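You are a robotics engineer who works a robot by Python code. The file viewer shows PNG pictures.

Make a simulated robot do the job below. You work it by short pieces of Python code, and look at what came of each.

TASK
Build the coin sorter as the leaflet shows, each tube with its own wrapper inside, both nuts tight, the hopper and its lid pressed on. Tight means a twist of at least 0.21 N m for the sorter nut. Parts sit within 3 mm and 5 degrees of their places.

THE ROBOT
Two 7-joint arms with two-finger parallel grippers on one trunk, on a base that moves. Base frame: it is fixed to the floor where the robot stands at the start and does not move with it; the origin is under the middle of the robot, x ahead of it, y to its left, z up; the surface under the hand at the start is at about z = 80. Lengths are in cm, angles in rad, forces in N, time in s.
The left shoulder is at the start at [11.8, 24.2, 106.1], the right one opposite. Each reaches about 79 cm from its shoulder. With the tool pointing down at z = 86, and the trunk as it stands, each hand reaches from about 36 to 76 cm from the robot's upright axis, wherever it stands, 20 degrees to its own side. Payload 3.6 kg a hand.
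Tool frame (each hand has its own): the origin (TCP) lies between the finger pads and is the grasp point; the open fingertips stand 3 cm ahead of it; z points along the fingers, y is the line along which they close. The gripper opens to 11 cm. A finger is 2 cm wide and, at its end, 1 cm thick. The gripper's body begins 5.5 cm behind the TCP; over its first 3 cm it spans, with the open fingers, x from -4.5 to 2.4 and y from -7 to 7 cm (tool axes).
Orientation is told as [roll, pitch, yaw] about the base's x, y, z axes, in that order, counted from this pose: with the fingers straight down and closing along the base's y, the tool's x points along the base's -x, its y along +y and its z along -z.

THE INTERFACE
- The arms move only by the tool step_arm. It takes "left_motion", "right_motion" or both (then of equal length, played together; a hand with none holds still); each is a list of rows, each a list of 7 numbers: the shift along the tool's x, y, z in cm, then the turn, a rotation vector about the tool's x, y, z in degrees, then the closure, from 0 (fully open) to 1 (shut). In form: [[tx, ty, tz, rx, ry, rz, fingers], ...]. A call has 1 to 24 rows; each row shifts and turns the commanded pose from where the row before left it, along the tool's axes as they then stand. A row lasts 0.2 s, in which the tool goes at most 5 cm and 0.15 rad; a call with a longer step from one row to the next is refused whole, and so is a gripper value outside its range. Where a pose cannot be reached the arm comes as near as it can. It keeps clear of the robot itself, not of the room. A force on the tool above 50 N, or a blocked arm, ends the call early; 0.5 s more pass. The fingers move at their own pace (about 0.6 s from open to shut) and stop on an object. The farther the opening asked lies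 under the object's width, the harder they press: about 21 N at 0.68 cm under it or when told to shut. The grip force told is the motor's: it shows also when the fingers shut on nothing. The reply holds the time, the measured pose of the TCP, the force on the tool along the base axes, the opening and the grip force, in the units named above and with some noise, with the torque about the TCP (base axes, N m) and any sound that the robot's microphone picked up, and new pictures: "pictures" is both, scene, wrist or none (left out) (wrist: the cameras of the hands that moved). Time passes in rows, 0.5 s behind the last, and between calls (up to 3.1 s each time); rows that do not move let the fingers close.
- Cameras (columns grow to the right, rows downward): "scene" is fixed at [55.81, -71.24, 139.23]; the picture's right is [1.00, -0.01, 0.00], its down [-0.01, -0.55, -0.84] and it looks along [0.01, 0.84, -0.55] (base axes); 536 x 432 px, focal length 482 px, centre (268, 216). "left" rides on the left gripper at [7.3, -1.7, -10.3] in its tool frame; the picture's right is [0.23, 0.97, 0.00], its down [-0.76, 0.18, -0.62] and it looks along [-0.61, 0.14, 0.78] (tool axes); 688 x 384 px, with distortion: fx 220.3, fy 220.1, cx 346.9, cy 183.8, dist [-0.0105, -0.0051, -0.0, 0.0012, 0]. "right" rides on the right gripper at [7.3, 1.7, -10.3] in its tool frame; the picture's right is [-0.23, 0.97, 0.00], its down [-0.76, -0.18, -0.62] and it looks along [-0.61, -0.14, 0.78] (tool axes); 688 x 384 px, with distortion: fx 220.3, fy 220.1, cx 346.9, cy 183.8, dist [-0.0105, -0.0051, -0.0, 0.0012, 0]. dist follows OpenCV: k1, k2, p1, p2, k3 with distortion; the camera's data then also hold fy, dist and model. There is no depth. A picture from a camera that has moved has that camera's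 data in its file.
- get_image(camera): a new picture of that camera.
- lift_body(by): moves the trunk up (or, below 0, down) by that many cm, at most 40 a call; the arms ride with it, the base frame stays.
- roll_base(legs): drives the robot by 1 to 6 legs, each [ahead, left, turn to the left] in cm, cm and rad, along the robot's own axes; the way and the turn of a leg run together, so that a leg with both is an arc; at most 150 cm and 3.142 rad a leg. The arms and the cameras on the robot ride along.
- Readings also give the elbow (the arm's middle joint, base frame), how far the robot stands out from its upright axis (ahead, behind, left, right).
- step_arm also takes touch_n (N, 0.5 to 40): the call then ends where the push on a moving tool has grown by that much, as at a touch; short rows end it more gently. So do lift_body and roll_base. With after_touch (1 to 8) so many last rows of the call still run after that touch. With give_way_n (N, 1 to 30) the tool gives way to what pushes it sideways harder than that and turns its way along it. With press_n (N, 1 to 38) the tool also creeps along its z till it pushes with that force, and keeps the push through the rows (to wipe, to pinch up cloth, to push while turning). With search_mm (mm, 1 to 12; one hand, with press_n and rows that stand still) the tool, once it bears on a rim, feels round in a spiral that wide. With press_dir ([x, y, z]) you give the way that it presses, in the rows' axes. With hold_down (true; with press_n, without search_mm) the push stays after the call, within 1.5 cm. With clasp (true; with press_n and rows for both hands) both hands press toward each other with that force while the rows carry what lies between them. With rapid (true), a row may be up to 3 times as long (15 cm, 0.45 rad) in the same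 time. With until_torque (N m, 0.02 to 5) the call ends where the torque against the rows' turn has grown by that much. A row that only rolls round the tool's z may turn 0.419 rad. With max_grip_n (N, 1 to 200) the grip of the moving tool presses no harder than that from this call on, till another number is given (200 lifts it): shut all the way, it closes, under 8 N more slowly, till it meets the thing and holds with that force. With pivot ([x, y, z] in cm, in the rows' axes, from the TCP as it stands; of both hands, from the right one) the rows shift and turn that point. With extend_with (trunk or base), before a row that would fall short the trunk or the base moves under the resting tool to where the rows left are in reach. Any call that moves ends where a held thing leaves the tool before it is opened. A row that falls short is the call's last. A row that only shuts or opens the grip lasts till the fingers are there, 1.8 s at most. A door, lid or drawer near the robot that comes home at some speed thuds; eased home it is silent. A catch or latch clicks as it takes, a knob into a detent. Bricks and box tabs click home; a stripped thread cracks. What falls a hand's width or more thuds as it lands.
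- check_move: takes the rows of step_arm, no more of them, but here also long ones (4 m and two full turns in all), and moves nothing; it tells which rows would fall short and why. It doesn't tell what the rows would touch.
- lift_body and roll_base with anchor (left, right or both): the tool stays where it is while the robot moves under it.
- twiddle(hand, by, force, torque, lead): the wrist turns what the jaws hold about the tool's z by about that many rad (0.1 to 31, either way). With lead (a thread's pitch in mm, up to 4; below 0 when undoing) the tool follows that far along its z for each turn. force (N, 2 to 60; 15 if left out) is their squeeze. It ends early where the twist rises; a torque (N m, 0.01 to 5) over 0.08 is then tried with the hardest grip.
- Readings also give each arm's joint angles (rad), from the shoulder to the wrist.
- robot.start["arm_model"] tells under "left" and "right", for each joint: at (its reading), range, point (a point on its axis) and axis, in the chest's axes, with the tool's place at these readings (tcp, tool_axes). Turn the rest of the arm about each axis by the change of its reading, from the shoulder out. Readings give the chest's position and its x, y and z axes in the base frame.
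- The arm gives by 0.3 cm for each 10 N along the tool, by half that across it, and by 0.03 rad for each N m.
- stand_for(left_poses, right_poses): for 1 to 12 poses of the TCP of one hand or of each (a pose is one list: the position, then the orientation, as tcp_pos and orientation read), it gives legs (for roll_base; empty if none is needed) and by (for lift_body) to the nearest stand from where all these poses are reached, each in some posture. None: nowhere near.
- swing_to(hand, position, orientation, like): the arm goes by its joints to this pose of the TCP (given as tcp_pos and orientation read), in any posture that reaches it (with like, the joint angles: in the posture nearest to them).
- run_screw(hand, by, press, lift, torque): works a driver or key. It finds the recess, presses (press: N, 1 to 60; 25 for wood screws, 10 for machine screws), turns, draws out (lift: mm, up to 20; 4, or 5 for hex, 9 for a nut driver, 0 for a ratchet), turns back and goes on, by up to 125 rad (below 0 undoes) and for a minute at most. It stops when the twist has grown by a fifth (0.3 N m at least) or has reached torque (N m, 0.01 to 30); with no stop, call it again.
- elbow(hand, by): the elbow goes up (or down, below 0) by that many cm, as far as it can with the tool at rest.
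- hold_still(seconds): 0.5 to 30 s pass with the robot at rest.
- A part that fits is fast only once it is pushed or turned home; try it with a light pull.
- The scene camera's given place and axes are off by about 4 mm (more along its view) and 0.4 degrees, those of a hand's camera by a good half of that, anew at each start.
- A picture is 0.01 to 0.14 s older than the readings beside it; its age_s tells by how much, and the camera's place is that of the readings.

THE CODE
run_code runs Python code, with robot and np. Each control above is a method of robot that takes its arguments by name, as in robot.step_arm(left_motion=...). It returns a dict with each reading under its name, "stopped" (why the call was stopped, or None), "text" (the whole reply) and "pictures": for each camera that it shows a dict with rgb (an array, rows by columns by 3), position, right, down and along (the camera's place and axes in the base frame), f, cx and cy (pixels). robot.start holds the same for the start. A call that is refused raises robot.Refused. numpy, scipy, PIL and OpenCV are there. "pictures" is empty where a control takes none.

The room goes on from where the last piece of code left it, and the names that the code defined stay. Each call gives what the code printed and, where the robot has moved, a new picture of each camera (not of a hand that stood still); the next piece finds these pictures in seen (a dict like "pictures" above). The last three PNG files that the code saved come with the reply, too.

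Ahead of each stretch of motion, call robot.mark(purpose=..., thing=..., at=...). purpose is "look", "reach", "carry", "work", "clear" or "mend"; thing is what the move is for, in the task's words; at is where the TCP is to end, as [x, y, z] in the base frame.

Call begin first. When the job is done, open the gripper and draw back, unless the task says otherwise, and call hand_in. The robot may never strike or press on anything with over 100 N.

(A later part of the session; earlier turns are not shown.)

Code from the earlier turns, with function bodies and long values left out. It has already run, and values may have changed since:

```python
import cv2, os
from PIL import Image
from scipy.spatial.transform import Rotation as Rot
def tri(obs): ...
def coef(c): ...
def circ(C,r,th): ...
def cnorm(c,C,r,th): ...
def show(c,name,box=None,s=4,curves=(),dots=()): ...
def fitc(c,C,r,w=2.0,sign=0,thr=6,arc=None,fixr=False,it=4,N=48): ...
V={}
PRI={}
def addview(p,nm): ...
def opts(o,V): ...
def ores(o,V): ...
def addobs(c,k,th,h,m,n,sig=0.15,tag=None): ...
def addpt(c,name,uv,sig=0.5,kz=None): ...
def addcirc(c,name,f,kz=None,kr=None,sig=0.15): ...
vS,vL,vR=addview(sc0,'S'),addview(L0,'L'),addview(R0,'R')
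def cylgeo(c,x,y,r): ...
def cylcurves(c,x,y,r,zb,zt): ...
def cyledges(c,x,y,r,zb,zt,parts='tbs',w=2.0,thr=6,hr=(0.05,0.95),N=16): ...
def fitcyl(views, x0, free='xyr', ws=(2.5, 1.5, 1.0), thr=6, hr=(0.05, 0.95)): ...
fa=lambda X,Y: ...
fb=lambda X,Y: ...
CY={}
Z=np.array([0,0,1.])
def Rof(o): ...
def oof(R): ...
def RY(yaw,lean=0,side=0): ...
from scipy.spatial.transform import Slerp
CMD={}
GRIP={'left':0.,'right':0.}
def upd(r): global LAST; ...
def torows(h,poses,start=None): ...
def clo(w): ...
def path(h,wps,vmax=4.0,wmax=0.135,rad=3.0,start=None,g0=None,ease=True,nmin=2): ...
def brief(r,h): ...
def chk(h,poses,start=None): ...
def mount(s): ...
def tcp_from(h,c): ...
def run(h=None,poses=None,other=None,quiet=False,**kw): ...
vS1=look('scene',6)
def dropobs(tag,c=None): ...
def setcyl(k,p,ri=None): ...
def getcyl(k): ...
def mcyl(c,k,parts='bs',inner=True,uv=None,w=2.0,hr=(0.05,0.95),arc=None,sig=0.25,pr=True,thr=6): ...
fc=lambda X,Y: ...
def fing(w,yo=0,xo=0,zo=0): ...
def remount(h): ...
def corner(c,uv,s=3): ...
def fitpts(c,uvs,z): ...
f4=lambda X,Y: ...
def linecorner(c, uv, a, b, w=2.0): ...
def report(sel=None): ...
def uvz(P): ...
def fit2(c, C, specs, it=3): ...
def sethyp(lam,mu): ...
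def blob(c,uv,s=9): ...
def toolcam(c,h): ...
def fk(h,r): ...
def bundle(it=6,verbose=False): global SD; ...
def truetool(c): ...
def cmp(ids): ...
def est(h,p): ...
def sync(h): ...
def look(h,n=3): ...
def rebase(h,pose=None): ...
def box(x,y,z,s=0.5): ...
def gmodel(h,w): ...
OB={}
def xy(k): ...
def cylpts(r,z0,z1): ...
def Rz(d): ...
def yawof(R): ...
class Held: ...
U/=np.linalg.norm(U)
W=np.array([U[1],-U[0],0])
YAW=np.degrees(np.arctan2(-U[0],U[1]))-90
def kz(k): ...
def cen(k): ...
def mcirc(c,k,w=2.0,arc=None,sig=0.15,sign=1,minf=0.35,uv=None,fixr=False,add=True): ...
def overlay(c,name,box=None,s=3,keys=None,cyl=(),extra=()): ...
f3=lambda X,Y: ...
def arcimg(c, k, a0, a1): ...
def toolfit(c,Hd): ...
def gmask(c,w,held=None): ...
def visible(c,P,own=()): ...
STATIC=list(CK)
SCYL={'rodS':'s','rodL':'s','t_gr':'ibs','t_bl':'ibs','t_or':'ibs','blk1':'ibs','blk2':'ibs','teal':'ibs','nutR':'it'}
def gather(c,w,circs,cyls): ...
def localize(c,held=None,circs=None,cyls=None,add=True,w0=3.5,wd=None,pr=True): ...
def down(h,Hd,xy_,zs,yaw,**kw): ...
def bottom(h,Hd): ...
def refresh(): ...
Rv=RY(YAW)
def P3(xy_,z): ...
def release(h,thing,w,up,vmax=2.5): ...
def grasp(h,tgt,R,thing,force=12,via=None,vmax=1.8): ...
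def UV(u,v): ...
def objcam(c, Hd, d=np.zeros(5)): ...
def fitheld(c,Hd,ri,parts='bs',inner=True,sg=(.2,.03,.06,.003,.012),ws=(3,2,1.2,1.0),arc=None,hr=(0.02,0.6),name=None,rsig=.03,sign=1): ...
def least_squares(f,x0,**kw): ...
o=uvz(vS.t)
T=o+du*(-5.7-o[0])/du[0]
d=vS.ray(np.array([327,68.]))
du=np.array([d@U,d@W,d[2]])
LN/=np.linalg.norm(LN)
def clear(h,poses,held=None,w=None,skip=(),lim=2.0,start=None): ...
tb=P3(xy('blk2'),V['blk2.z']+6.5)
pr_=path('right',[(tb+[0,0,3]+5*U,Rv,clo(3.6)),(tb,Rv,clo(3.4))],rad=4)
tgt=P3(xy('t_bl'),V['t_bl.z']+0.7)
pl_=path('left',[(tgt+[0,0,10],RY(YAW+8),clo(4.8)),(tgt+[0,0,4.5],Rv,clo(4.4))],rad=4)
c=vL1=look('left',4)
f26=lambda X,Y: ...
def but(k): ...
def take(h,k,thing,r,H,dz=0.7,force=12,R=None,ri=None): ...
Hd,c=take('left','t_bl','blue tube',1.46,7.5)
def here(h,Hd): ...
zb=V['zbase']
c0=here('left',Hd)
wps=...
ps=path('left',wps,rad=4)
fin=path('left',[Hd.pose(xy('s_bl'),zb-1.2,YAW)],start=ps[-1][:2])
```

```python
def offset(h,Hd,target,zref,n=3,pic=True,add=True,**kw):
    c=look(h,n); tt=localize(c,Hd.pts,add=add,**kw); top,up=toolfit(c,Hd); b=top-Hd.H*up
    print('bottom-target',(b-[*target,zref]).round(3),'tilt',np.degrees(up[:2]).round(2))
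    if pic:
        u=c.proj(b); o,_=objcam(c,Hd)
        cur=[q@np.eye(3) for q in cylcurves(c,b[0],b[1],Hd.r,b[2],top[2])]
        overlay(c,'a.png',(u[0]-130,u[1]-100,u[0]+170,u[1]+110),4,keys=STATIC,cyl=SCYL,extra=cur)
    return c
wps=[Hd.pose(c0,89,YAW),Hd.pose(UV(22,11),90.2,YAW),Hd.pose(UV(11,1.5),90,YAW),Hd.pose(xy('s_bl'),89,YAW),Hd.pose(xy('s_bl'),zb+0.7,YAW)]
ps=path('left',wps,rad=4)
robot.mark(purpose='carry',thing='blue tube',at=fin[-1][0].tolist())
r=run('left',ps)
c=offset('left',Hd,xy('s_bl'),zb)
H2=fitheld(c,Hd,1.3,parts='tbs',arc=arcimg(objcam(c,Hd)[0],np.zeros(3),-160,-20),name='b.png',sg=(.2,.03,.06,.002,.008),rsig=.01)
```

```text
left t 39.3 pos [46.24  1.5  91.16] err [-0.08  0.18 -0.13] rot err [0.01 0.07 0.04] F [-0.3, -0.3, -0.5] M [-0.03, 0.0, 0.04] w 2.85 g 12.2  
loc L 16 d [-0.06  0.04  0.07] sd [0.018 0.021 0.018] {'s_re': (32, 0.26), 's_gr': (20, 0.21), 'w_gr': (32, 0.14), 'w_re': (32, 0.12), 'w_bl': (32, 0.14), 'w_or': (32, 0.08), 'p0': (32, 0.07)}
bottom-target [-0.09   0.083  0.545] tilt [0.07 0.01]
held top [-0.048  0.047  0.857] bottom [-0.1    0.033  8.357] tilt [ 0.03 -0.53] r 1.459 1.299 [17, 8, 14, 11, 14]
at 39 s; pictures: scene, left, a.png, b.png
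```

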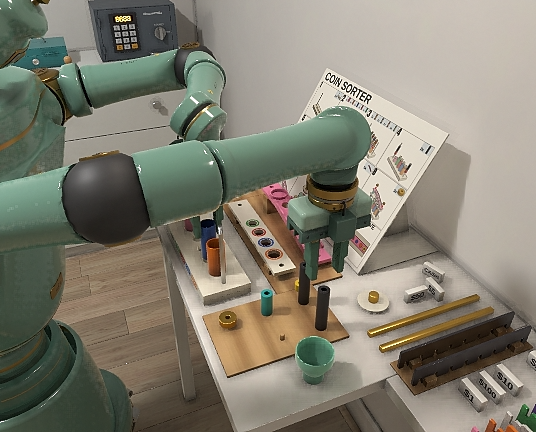

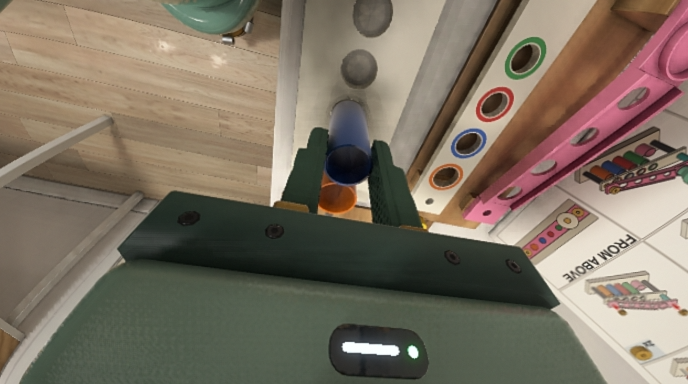

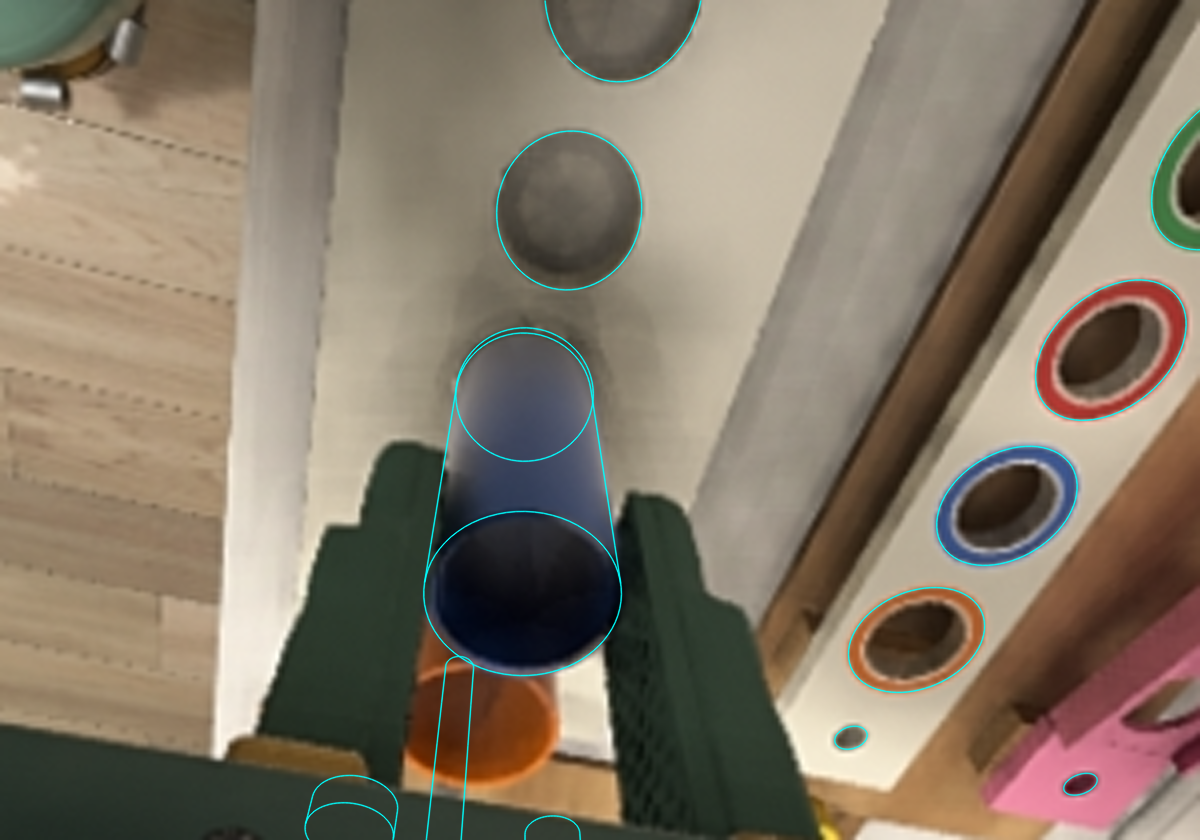

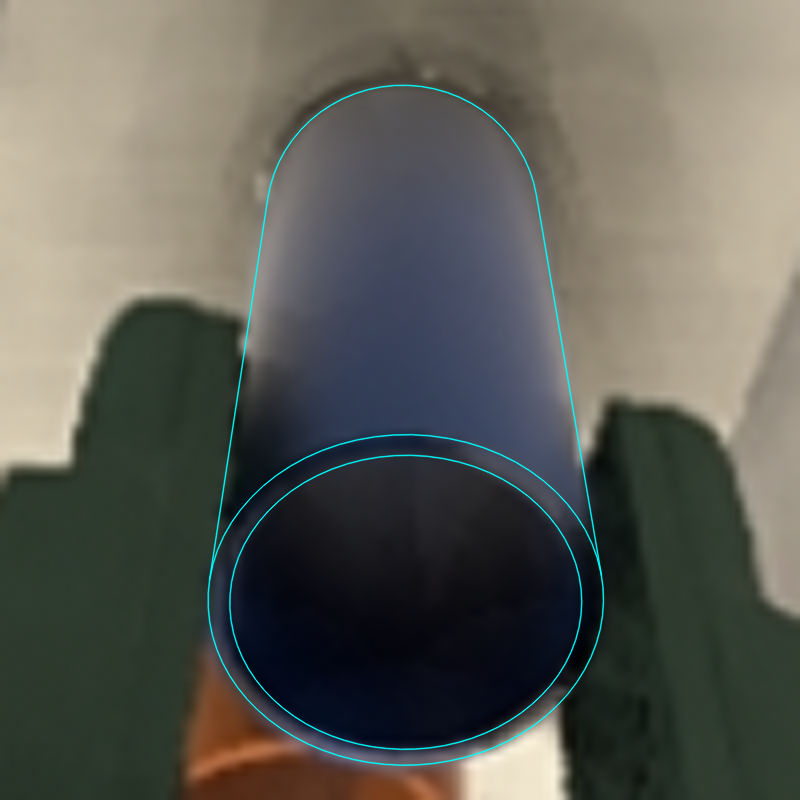

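```python
bundle(2); Hd.top[:2]=[-0.085,0.03]
def insert(h,Hd,c,target,zref,zs,yaw=None,tn=3,**kw):
    rebase(h,truetool(c)); r=down(h,Hd,target,zref+np.array(zs),YAW if yaw is None else yaw,touch_n=tn,**kw)
    return r
zb=V['zbase']; ZT=[.35,.2,.05,-.1,-.3,-.55,-.8,-.95,-1.07,-1.18,-1.29,-1.4]
r=insert('left',Hd,c,xy('s_bl'),zb,ZT)
c=offset('left',Hd,xy('s_bl'),zb,pic=False)
H2=fitheld(c,Hd,1.3,parts='t',arc=arcimg(objcam(c,Hd)[0],np.zeros(3),-160,-20),sg=(.05,.03,.2,.002,.002),rsig=.01)
```

```text
left t 42.4 pos [46.27  1.21 89.51] err [0. 0. 0.] rot err [0. 0. 0.] F [0.6, -0.9, -0.4] M [-0.05, -0.01, 0.01] w 2.85 g 12.1 STOP stopped in row 12 (left hand): the force on the tool changed by as much as was asked; the commanded pose now lies on the row's line, as far along as the tool got
loc L 17 d [ 0.01 -0.03  0.03] sd [0.016 0.019 0.016] {'s_re': (32, 0.2), 's_gr': (19, 0.19), 'w0': (9, 0.15), 'w_gr': (32, 0.13), 'w_re': (32, 0.1), 'w_bl': (32, 0.13), 'w_or': (32, 0.08), 'p0': (32, 0.09)}
bottom-target [-0.027 -0.084 -1.09 ] tilt [ 0.03 -0.03]
held top [-0.049  0.052  0.836] bottom [-0.035  0.039  8.336] tilt [ 0.02 -0.02] r 1.457 1.304 [13, 14]
at 42 s; pictures: scene, left
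```

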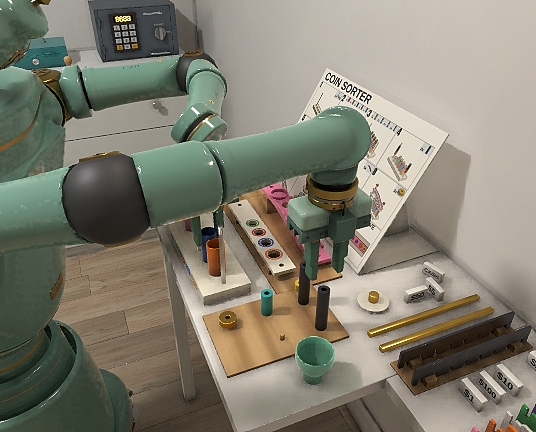

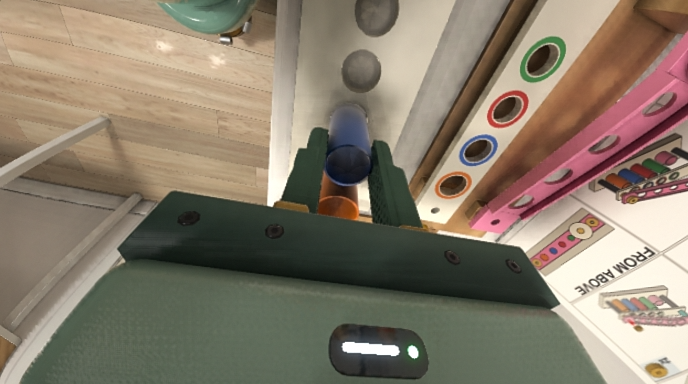

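```python
OB['t_bl']=(*xy('s_bl'),1.46,88.6); STATIC.remove('s_bl'); refresh()
release('left','blue tube',4.2,3.8)
tgt=P3(xy('t_re'),V['t_re.z']+0.7); g=clo(4.2)
ps=path('left',[(P3(UV(18,6.3),95.5),Rv,g),(P3(UV(27,6.3),95.5),Rv,g),(tgt+[0,0,5.5],Rv,g),(tgt+[0,0,3.6],Rv,g)],rad=4); clear('left',ps+[(tgt,Rv,g)]); print(len(ps))
```

```text
clearance {'t_bl/fing': 1.86, 'zmin/fing': 85.66, 'rodL/fing': 1.55, 't_re/fing': 0.77}
10
at 44 s; pictures: scene, left
```

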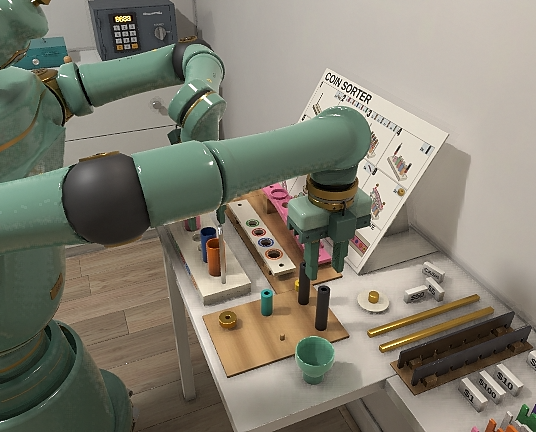

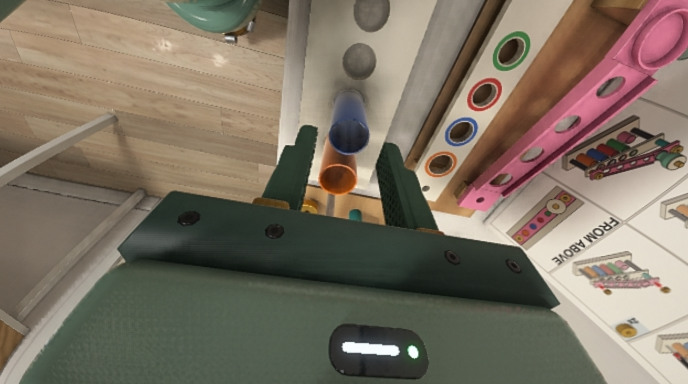

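```python
def leafimg(c,name=None,s=36):
    us=np.linspace(35.5,-5.7,int(41.2*s)); L=np.hypot(T[2]-79.9,T[1]-25); ts=np.linspace(1,0,int(L*s))
    uu,t_=np.meshgrid(us,ts); P=np.array([V['rodS.x'],V['rodS.y'],0])+uu[...,None]*U+(25+t_*(T[1]-25))[...,None]*W+(79.9+t_*(T[2]-79.9))[...,None]*Z
    uv=c.proj(P).astype(np.float32); im=cv2.remap(c.rgb,uv[...,0],uv[...,1],cv2.INTER_CUBIC); im[((P-c.t)@c.R)[...,2]<1]=0
    if name: Image.fromarray(im).save(name)
    return im
cl=look('left',5); leafimg(cl,'b.png')
robot.mark(purpose='reach',thing='red tube',at=tgt.tolist())
r=run('left',ps)
def hovercheck(h,k,pic=True,w=2.0):
    c=look(h); tt=localize(c,cyls=but(k)); p=getcyl(k)
    f=fitc(c,[p[0],p[1],p[4]],V[k+'.ri'],w=w,sign=1); print(k,'seen-model',None if f is None else ((f['C'][:2]-p[:2]).round(2),round(f['r'],2),round(f['frac'],2)))
    if pic:
        u=c.proj([p[0],p[1],p[4]]); overlay(c,'a.png',(u[0]-160,u[1]-125,u[0]+160,u[1]+90),4,keys=STATIC,cyl=SCYL)
    return c
c=hovercheck('left','t_re')
```

```text
left t 46.3 pos [37.49 24.47 92.1 ] err [-0.07  0.14 -0.16] rot err [-0.12 -0.05  0.02] F [0.2, -0.7, 0.2] M [0.05, 0.02, 0.03] w 4.25 g 0.1  
loc L 19 d [ 0.08 -0.04 -0.07] sd [0.011 0.012 0.011] {'t_gr': (71, 0.29), 'p_or': (63, 0.2), 'p_re': (46, 0.28), 'p_gr': (70, 0.18), 'p_bl': (21, 0.25), 'nutL': (48, 0.16)}
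t_re seen-model (array([0.  , 0.02]), np.float64(1.21), np.float64(0.79))
at 46 s; pictures: scene, left, b.png, a.png
```

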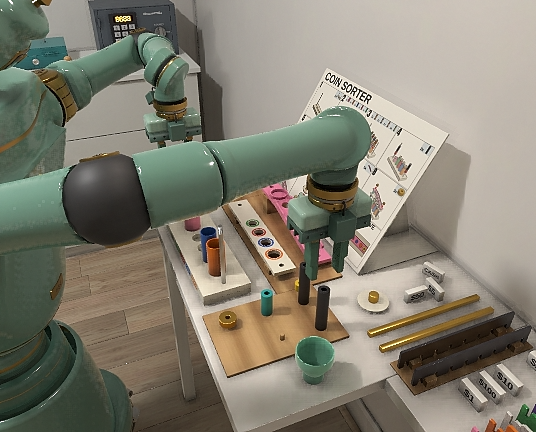

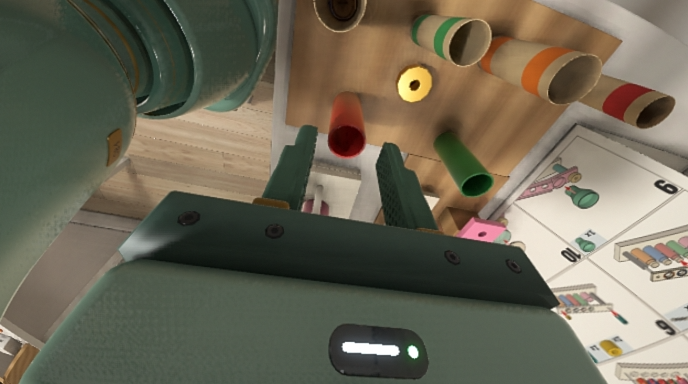

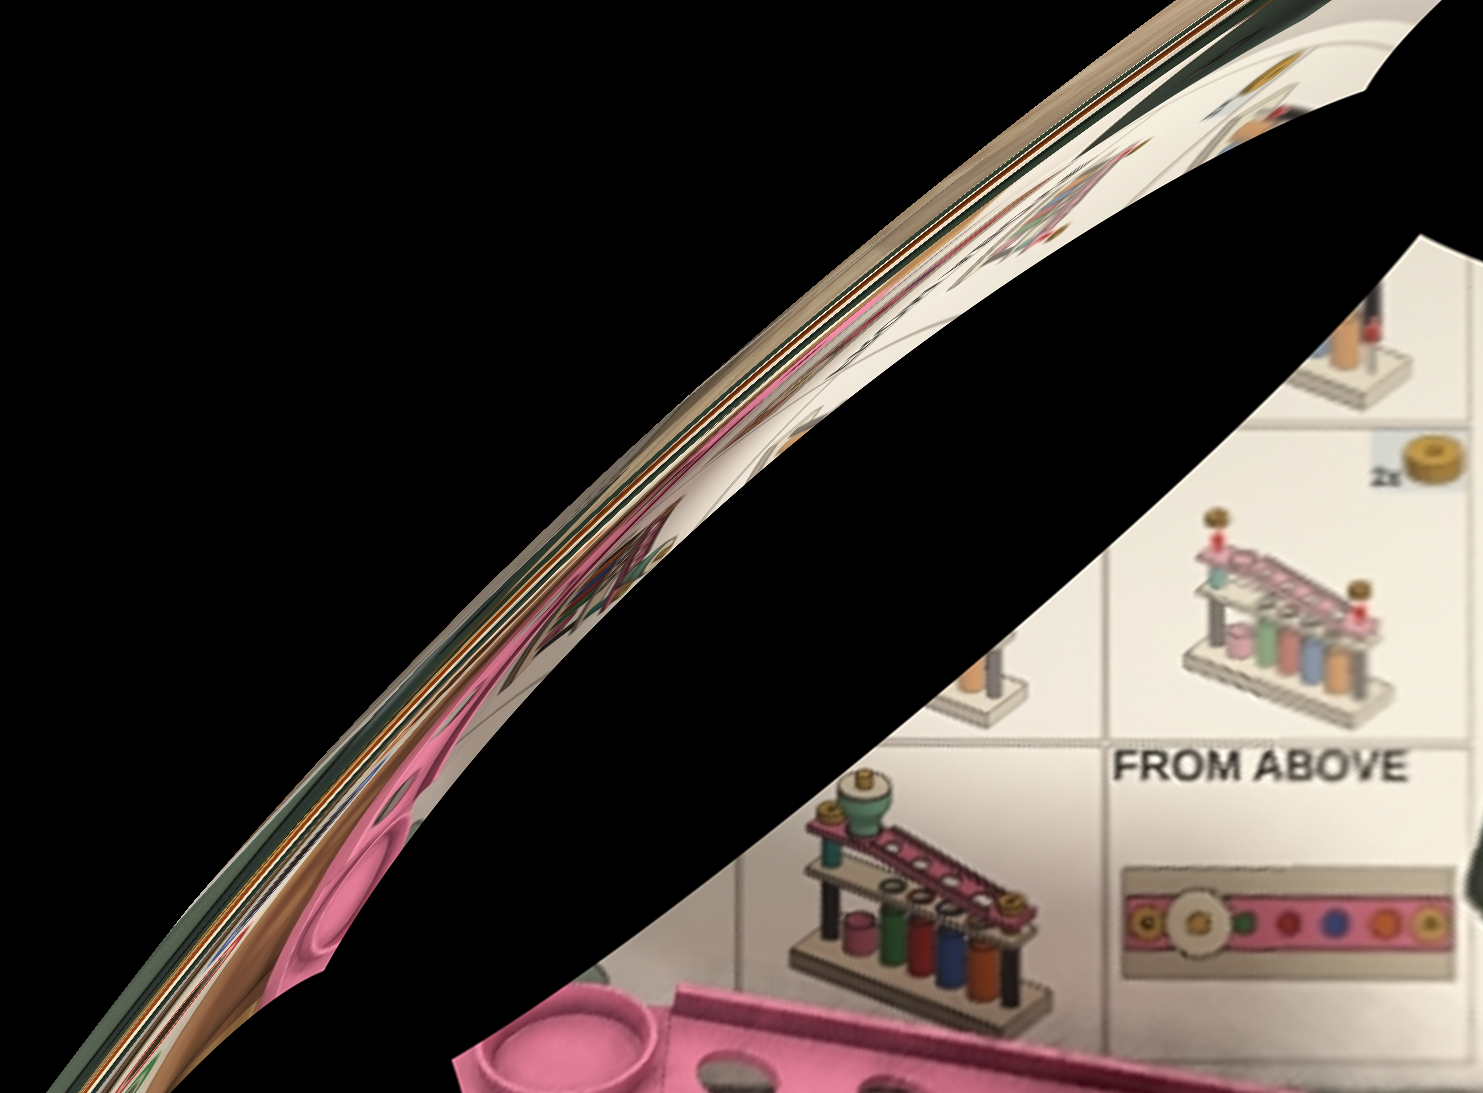

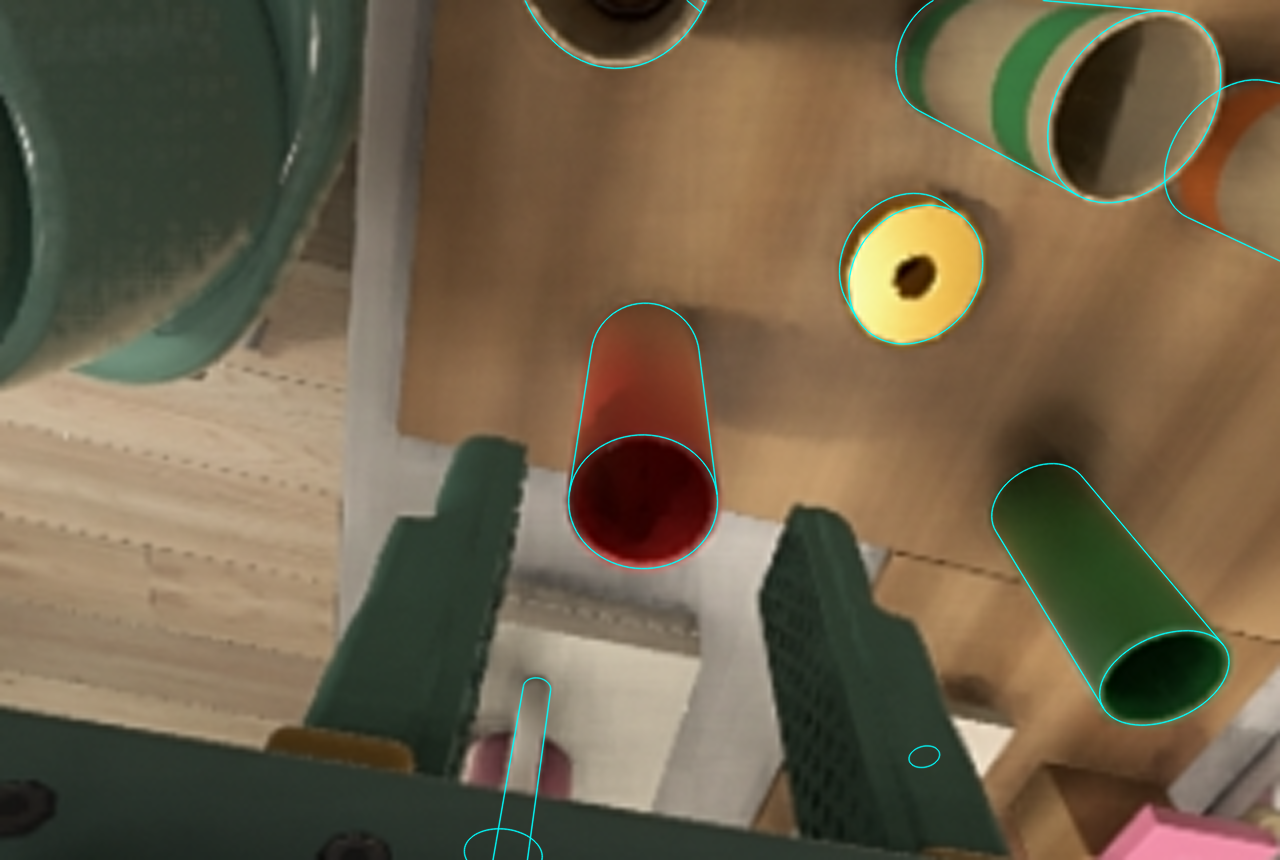

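```python
bundle(2); rebase('left',truetool(c))
Hd,c=take('left','t_re','red tube',1.35,7.5)
def refit(c,Hd,ri,parts='tbs',name=None,sg=(.1,.03,.06,.002,.003)):
    return fitheld(c,Hd,ri,parts=parts,arc=arcimg(objcam(c,Hd)[0],np.zeros(3),-160,-20),name=name,sg=sg,rsig=.015)
H2=refit(c,Hd,1.2)
zb=V['zbase']; c0=here('left',Hd)
wps=[Hd.pose(c0,86,YAW),Hd.pose(UV(26.5,5.8),88.5,YAW),Hd.pose(UV(18,5.8),89.6,YAW),Hd.pose(xy('s_re')+.6*U[:2],89,YAW),Hd.pose(xy('s_re'),zb+0.7,YAW)]
ps=path('left',wps,rad=3.5); fin=path('left',[Hd.pose(xy('s_re'),zb-1.2,YAW)],start=ps[-1][:2]); print(len(ps))
clear('left',ps+fin,Hd.pts,2.7)
```

```text
left t 48.7 pos [37.68 24.2  88.75] err [ 0.12 -0.12  0.09] rot err [ 0.03  0.11 -0.47] F [0.4, -0.6, 2.1] M [-0.02, -0.04, -0.01] w 2.68 g 12.8  
loc L 20 d [ 0.12 -0.04  0.06] sd [0.009 0.008 0.008] {'t_gr': (74, 0.24), 'p_or': (51, 0.19), 'p_re': (4, 0.26), 'p_gr': (74, 0.25), 'p_bl': (23, 0.3), 'nutL': (48, 0.2)}
seen-cmd [ 0.22 -0.06  0.03]
before [ 0.139 -0.183  0.729]
held top [0.175 0.012 0.742] bottom [0.145 0.024 8.241] tilt [ 0.02 -0.18] r 1.363 1.205 [30, 9, 16, 16, 16]
11
clearance {'zmin/fing': 86.07, 't_bl/held': 0.99, 't_bl/fing': 1.5, 'rodL/cam': 1.89}
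at 49 s; pictures: scene, left
```

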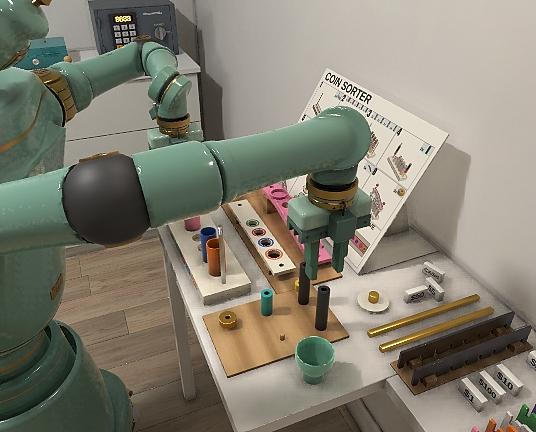

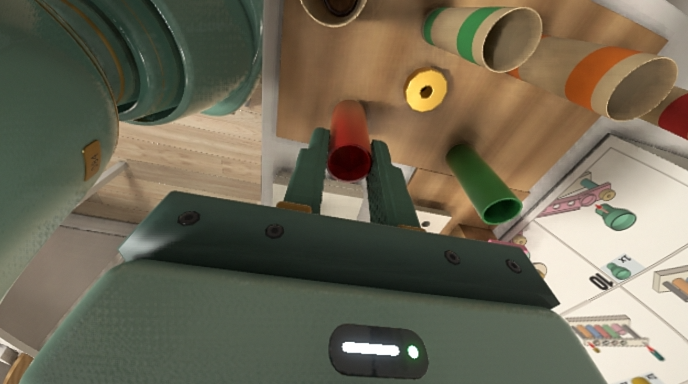

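```python
Hd.top[:2]=[0.15,0.015]
robot.mark(purpose='carry',thing='red tube',at=fin[-1][0].tolist())
r=run('left',ps)
c=offset('left',Hd,xy('s_re'),zb); H2=refit(c,Hd,1.2,sg=(.1,.03,.06,.002,.008))
```

```text
left t 51.4 pos [44.84  4.4  91.12] err [-0.07 -0.19 -0.02] rot err [-0.03 -0.06 -0.01] F [1.1, 0.0, -1.0] M [-0.02, -0.01, 0.04] w 2.67 g 11.9  
loc L 21 d [ 0.02  0.07 -0.01] sd [0.02  0.023 0.019] {'s_gr': (29, 0.15), 'w_gr': (32, 0.09), 'w_re': (32, 0.09), 'w_bl': (32, 0.1), 'w_or': (17, 0.12), 'p0': (13, 0.1)}
bottom-target [ 0.002 -0.191  0.725] tilt [-0.05  0.02]
held top [0.19  0.018 0.705] bottom [0.151 0.031 8.205] tilt [ 0.02 -0.25] r 1.362 1.201 [18, 15, 15, 13, 14]
at 51 s; pictures: scene, left, a.png
```

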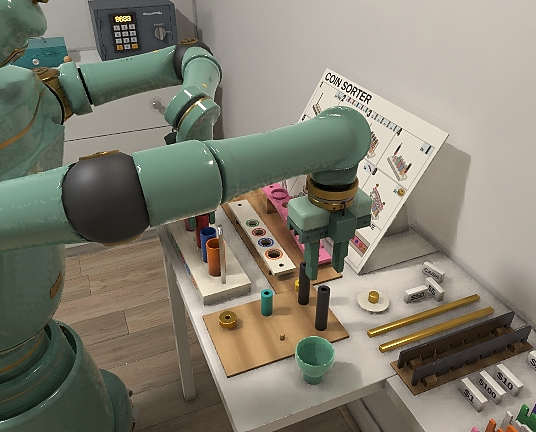

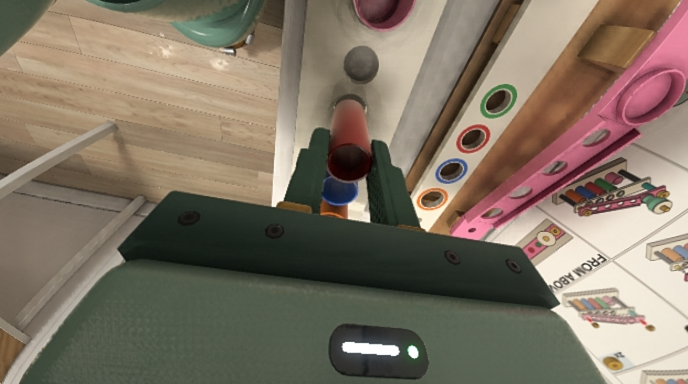

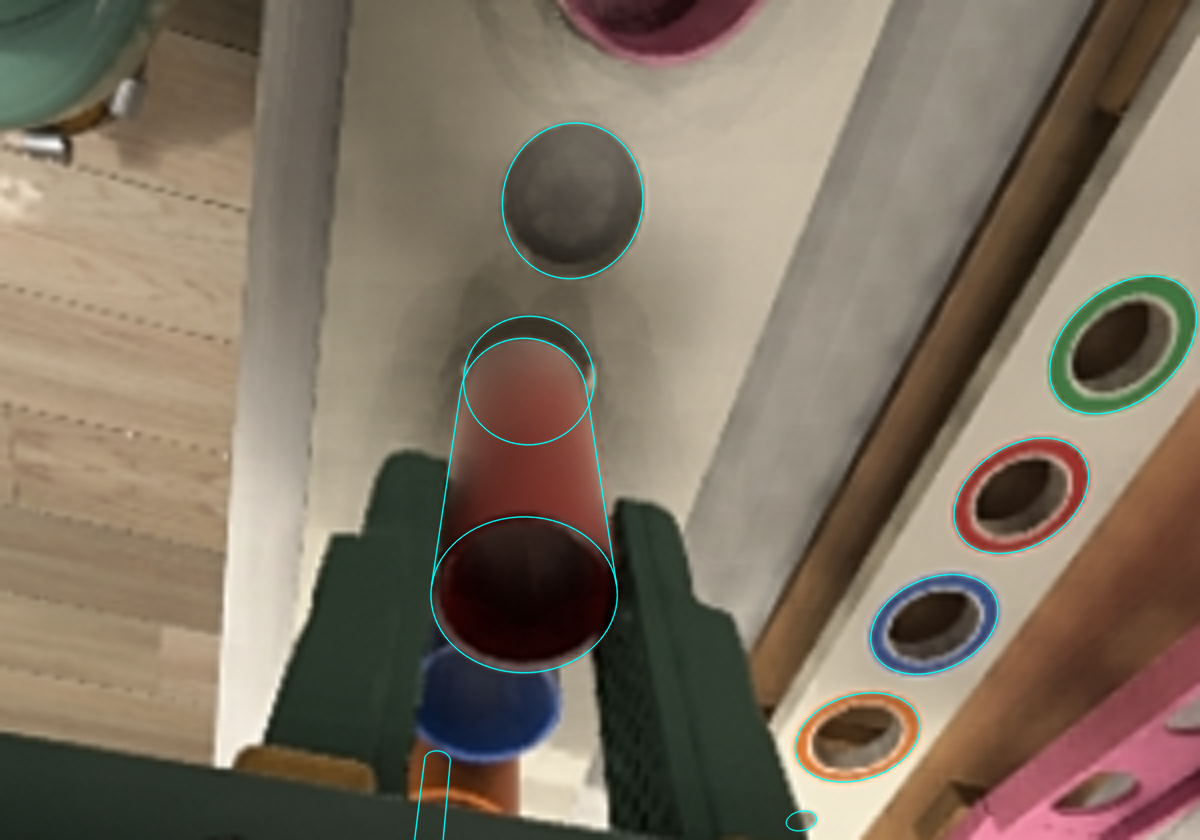

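```python
r=insert('left',Hd,c,xy('s_re'),zb,[.55]+ZT)
c=offset('left',Hd,xy('s_re'),zb,pic=False)
H2=refit(c,Hd,1.2,parts='t',sg=(.05,.03,.2,.002,.002))
```

```text
left t 54.5 pos [44.89  4.65 89.39] err [0. 0. 0.] rot err [0. 0. 0.] F [-1.5, -1.0, -0.3] M [-0.05, 0.07, 0.05] w 2.67 g 12.1 STOP stopped in row 13 (left hand): the force on the tool changed by as much as was asked; the commanded pose now lies on the row's line, as far along as the tool got
loc L 22 d [ 0.05 -0.01  0.06] sd [0.019 0.022 0.02 ] {'s_gr': (29, 0.14), 'w_gr': (32, 0.1), 'w_re': (32, 0.09), 'w_bl': (32, 0.12), 'w_or': (15, 0.13)}
bottom-target [ 0.037  0.078 -1.111] tilt [0.09 0.03]
held top [0.149 0.032 0.728] bottom [0.142 0.045 8.228] tilt [ 0.01 -0.01] r 1.348 1.191 [14, 13]
at 55 s; pictures: scene, left
```

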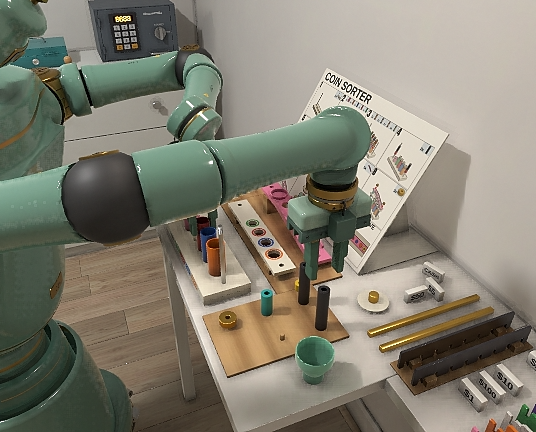

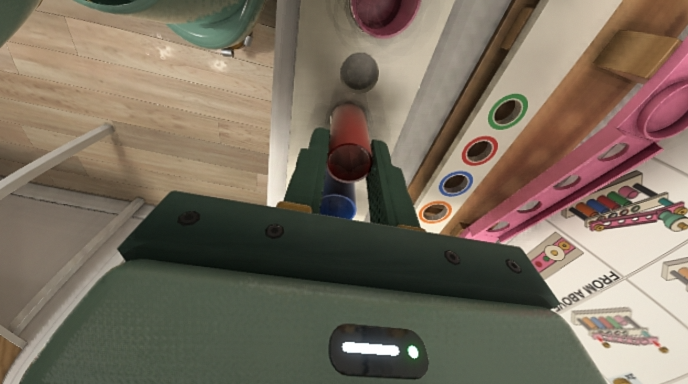

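```python
OB['t_re']=(*xy('s_re'),1.35,88.6); STATIC.remove('s_re'); refresh()
release('left','red tube',4.0,3.8)
tgt=P3(xy('t_gr'),V['t_gr.z']+0.7); g=clo(4.0)
ps=path('left',[(P3(UV(18,6.3),95.3),Rv,g),(tgt+[0,0,6],Rv,g),(tgt+[0,0,3.6],Rv,g)],rad=4); clear('left',ps+[(tgt,Rv,g)]); print(len(ps))
robot.mark(purpose='reach',thing='green tube',at=tgt.tolist())
r=run('left',ps); c=hovercheck('left','t_gr')
```

```text
clearance {'t_re/fing': 1.73, 'zmin/fing': 85.66, 't_gr/fing': 0.74}
9
left t 58.5 pos [48.48 27.43 92.34] err [-0.09 -0.04  0.08] rot err [ 0.07 -0.17  0.05] F [0.0, 0.0, -0.8] M [0.02, -0.04, -0.02] w 4.05 g 0.0  
loc L 23 d [0.11 0.05 0.02] sd [0.017 0.012 0.01 ] {'w1': (32, 0.21), 'rodL': (6, 0.06), 'p_or': (20, 0.19), 'p_re': (45, 0.19), 'nutL': (45, 0.19)}
t_gr seen-model (array([0.08, 0.04]), np.float64(1.21), np.float64(0.58))
at 58 s; pictures: scene, left, a.png
```

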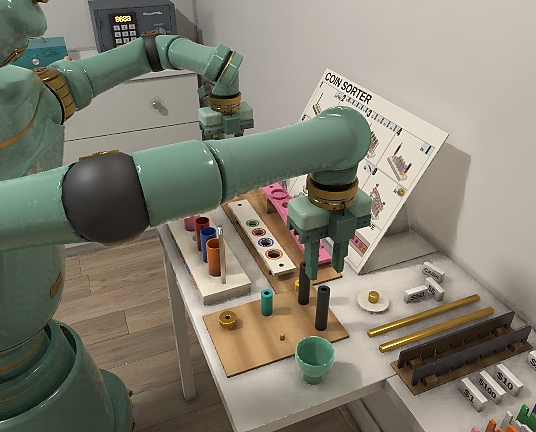

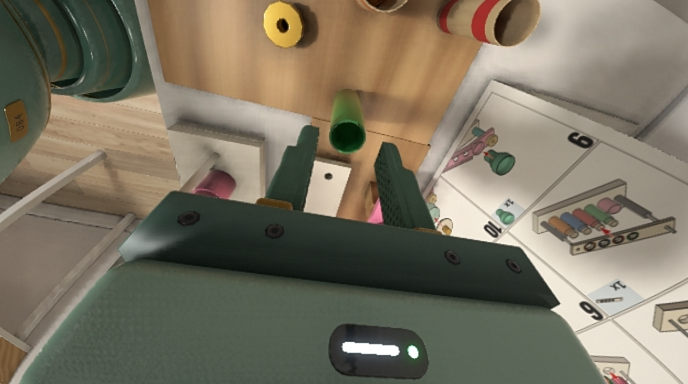

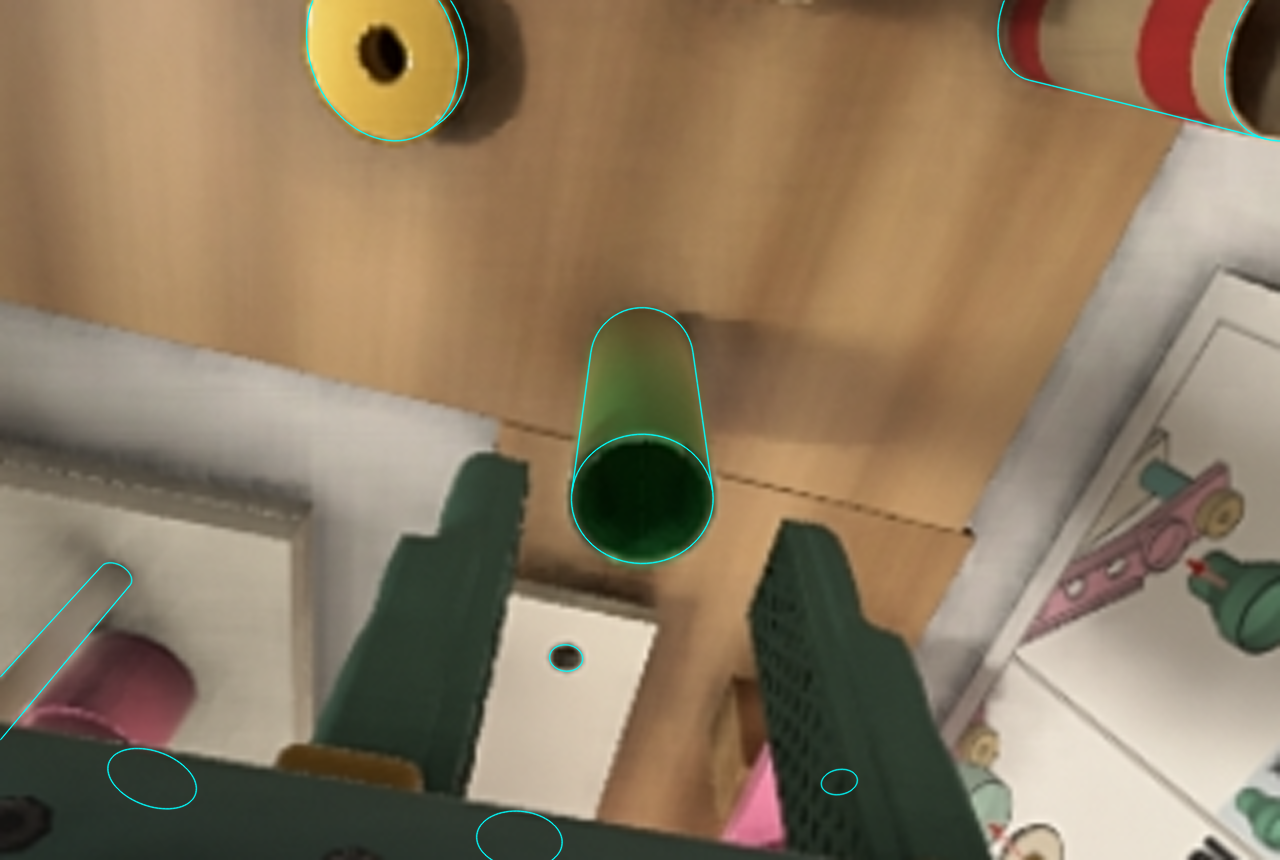

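```python
rebase('left',truetool(c))
Hd,c=take('left','t_gr','green tube',1.29,7.5)
H2=refit(c,Hd,1.14)
zb=V['zbase']; c0=here('left',Hd)
wps=[Hd.pose(c0,86,YAW),Hd.pose(UV(21,6.5),89.3,YAW),Hd.pose(xy('s_gr')+.5*U[:2]+.3*W[:2],88.5,YAW),Hd.pose(xy('s_gr'),zb+0.7,YAW)]
ps=path('left',wps,rad=3.5); fin=path('left',[Hd.pose(xy('s_gr'),zb-1.2,YAW)],start=ps[-1][:2]); print(len(ps))
clear('left',ps+fin,Hd.pts,2.6)
```

```text
left t 60.9 pos [48.47 27.48 88.65] err [-0.1   0.01 -0.01] rot err [ 0.15 -0.2   0.04] F [-0.1, -0.2, 1.5] M [-0.02, -0.08, 0.02] w 2.52 g 12.7  
loc L 24 d [0.04 0.01 0.04] sd [0.012 0.009 0.007] {'w1': (15, 0.1), 'p_or': (18, 0.11), 'p_re': (47, 0.15), 'nutL': (46, 0.25)}
seen-cmd [-0.03  0.01 -0.03]
before [-0.024  0.019  0.667]
held top [-0.036  0.04   0.745] bottom [-0.038  0.014  8.245] tilt [-0.06  0.03] r 1.276 1.115 [30, 12, 14, 12, 7]
10
clearance {'zmin/fing': 85.99, 't_pi/held': 0.95, 't_re/held': 0.97, 't_re/fing': 1.57, 'rodL/cam': 1.39, 't_pi/fing': 1.88}
at 61 s; pictures: scene, left
```

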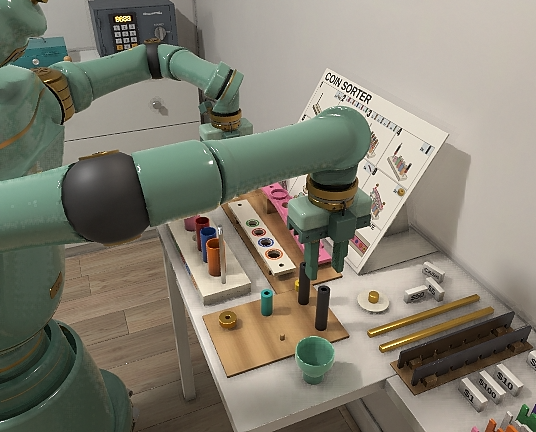

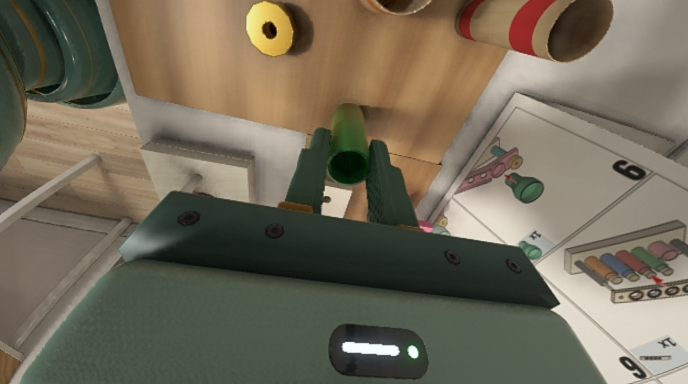

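```python
Hd.top[:2]=[-0.03,0.025]
robot.mark(purpose='carry',thing='green tube',at=fin[-1][0].tolist())
r=run('left',ps)
c=offset('left',Hd,xy('s_gr'),zb); H2=refit(c,Hd,1.14,sg=(.1,.03,.06,.002,.008))
```

```text
left t 63.3 pos [43.39  8.   90.97] err [-0.03 -0.03 -0.11] rot err [0.1  0.2  0.05] F [0.0, -0.1, 0.0] M [0.0, 0.0, 0.0] w 2.52 g 12.3  
loc L 25 d [ 0.02 -0.02 -0.  ] sd [0.021 0.019 0.019] {'w1': (32, 0.11), 'w_gr': (32, 0.13), 'w_re': (32, 0.14), 'w_bl': (18, 0.17), 'p1': (32, 0.1), 'rodL': (15, 0.09)}
bottom-target [-0.018 -0.019  0.585] tilt [ 0.17 -0.01]
held top [-0.029  0.035  0.73 ] bottom [-0.052  0.006  8.23 ] tilt [-0.03 -0.14] r 1.291 1.116 [16, 10, 13, 9, 15]
at 63 s; pictures: scene, left, a.png
```

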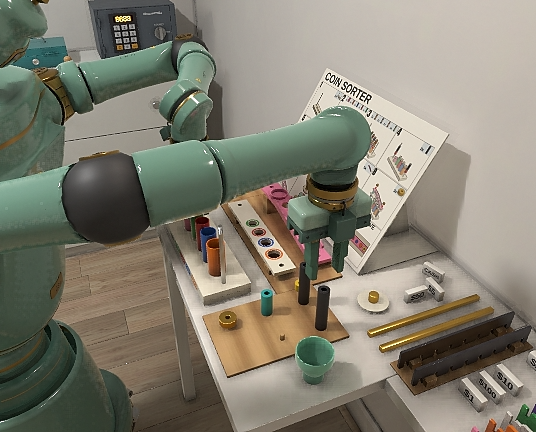

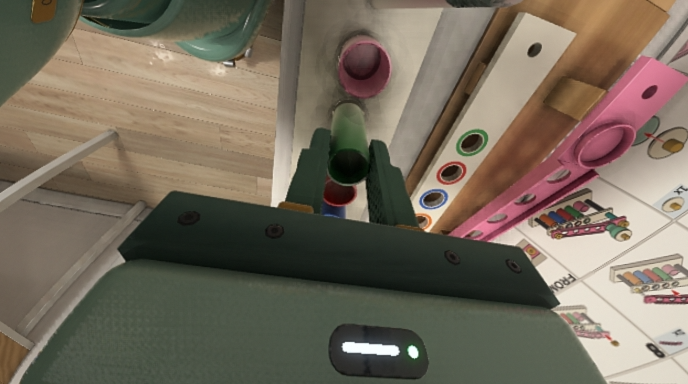

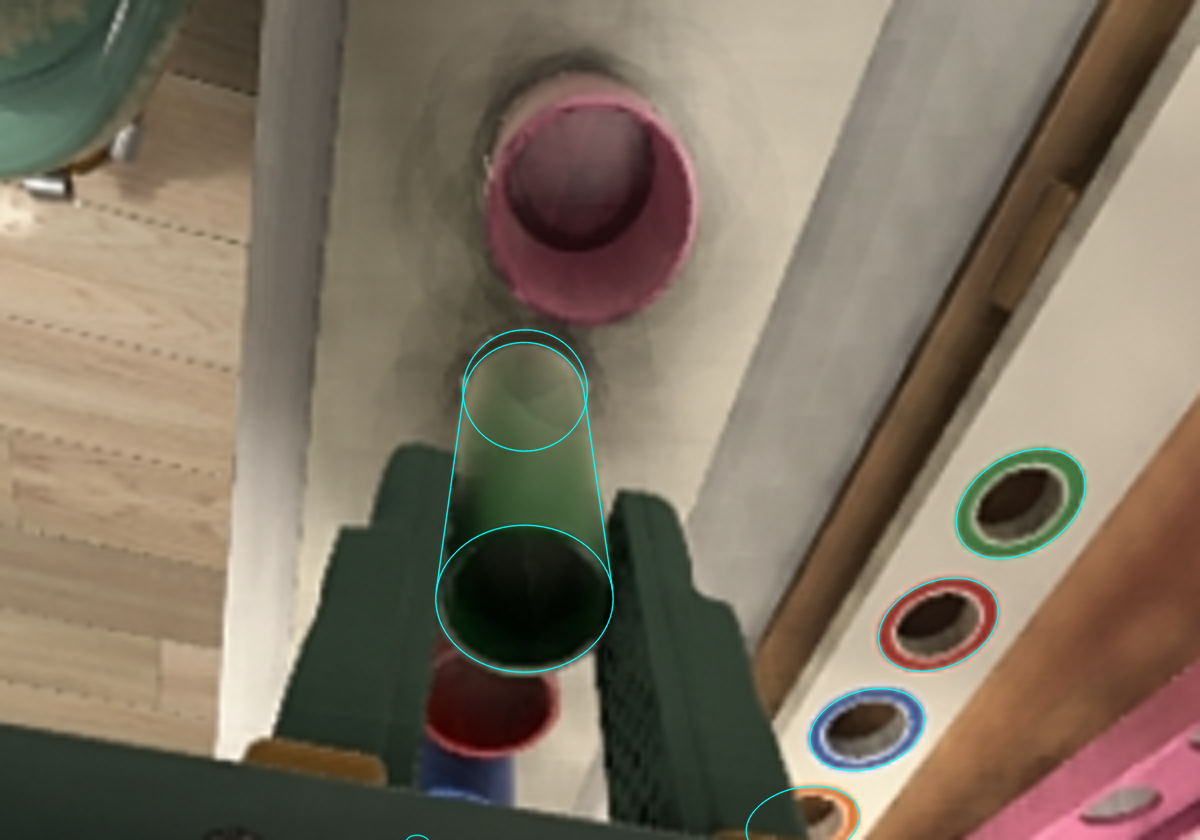

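```python
r=insert('left',Hd,c,xy('s_gr'),zb,ZT)
c=offset('left',Hd,xy('s_gr'),zb,pic=False)
H2=refit(c,Hd,1.14,parts='t',sg=(.05,.03,.2,.002,.002))
```

```text
left t 66.5 pos [43.3   8.06 89.26] err [0. 0. 0.] rot err [0. 0. 0.] F [-0.7, -0.3, -0.2] M [0.01, 0.01, 0.01] w 2.52 g 12.9 STOP stopped in row 12 (left hand): the force on the tool changed by as much as was asked; the commanded pose now lies on the row's line, as far along as the tool got
loc L 26 d [ 0.08 -0.02  0.04] sd [0.021 0.017 0.018] {'w1': (8, 0.05), 'w_gr': (32, 0.12), 'w_re': (32, 0.15), 'w_bl': (18, 0.24), 'p1': (32, 0.15), 'rodL': (16, 0.17)}
bottom-target [-0.043  0.069 -1.166] tilt [0.16 0.01]
held top [0.055 0.027 0.749] bottom [ 0.047 -0.004  8.249] tilt [-0.01 -0.03] r 1.299 1.162 [17, 12]
at 66 s; pictures: scene, left
```

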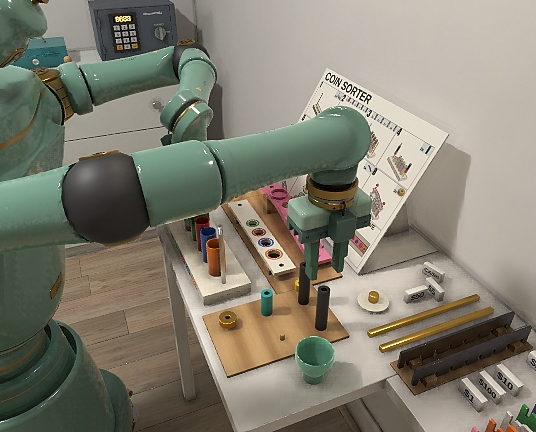

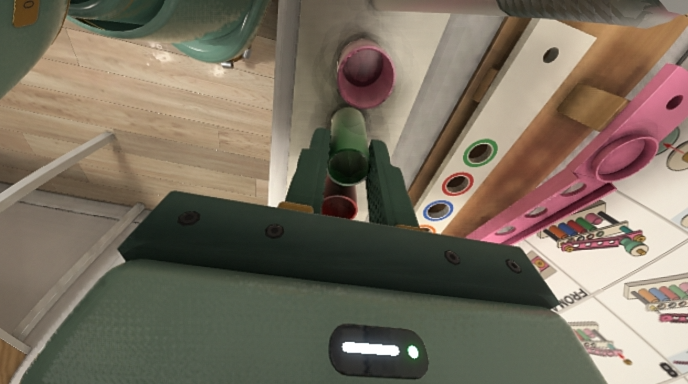

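```python
OB['t_gr']=(*xy('s_gr'),1.29,88.6); STATIC.remove('s_gr'); bundle(2); refresh()
for k in ['p_or','p_bl','p_re','p_gr']: print(k,getcyl(k).round(2),round(V[k+'.ri'],2),uvz([*xy(k),0]).round(1))
release('left','green tube',3.9,3.8)
tgt=P3(xy('p_or'),V['p_or.z']+1.8); g=clo(4.0)
ps=path('left',[(P3(UV(18.3,6.2),95.3),Rv,g),(tgt+[0,0,4.6],Rv,g),(tgt+[0,0,2.4],Rv,g)],rad=3); clear('left',ps+[(tgt,Rv,g)]); print(len(ps)); chk('left',ps+[(tgt,Rv,g)])
```

```text
p_or [44.91 35.31  1.34 80.55 89.25] 1.28 [39.6 12.1  0. ]
p_bl [32.68 30.37  1.17 80.48 89.27] 1.11 [39.9 -1.1  0. ]
p_re [51.05 37.79  1.08 80.46 89.24] 1.03 [39.4 18.7  0. ]
p_gr [38.79 32.85  1.02 80.51 89.25] 0.97 [39.7  5.5  0. ]
clearance {'t_gr/fing': 1.63, 'zmin/fing': 88.05, 'p_or/fing': 0.66, 'p_re/fing': 1.98}
10
every row is in reach
at 68 s; pictures: scene, left
```

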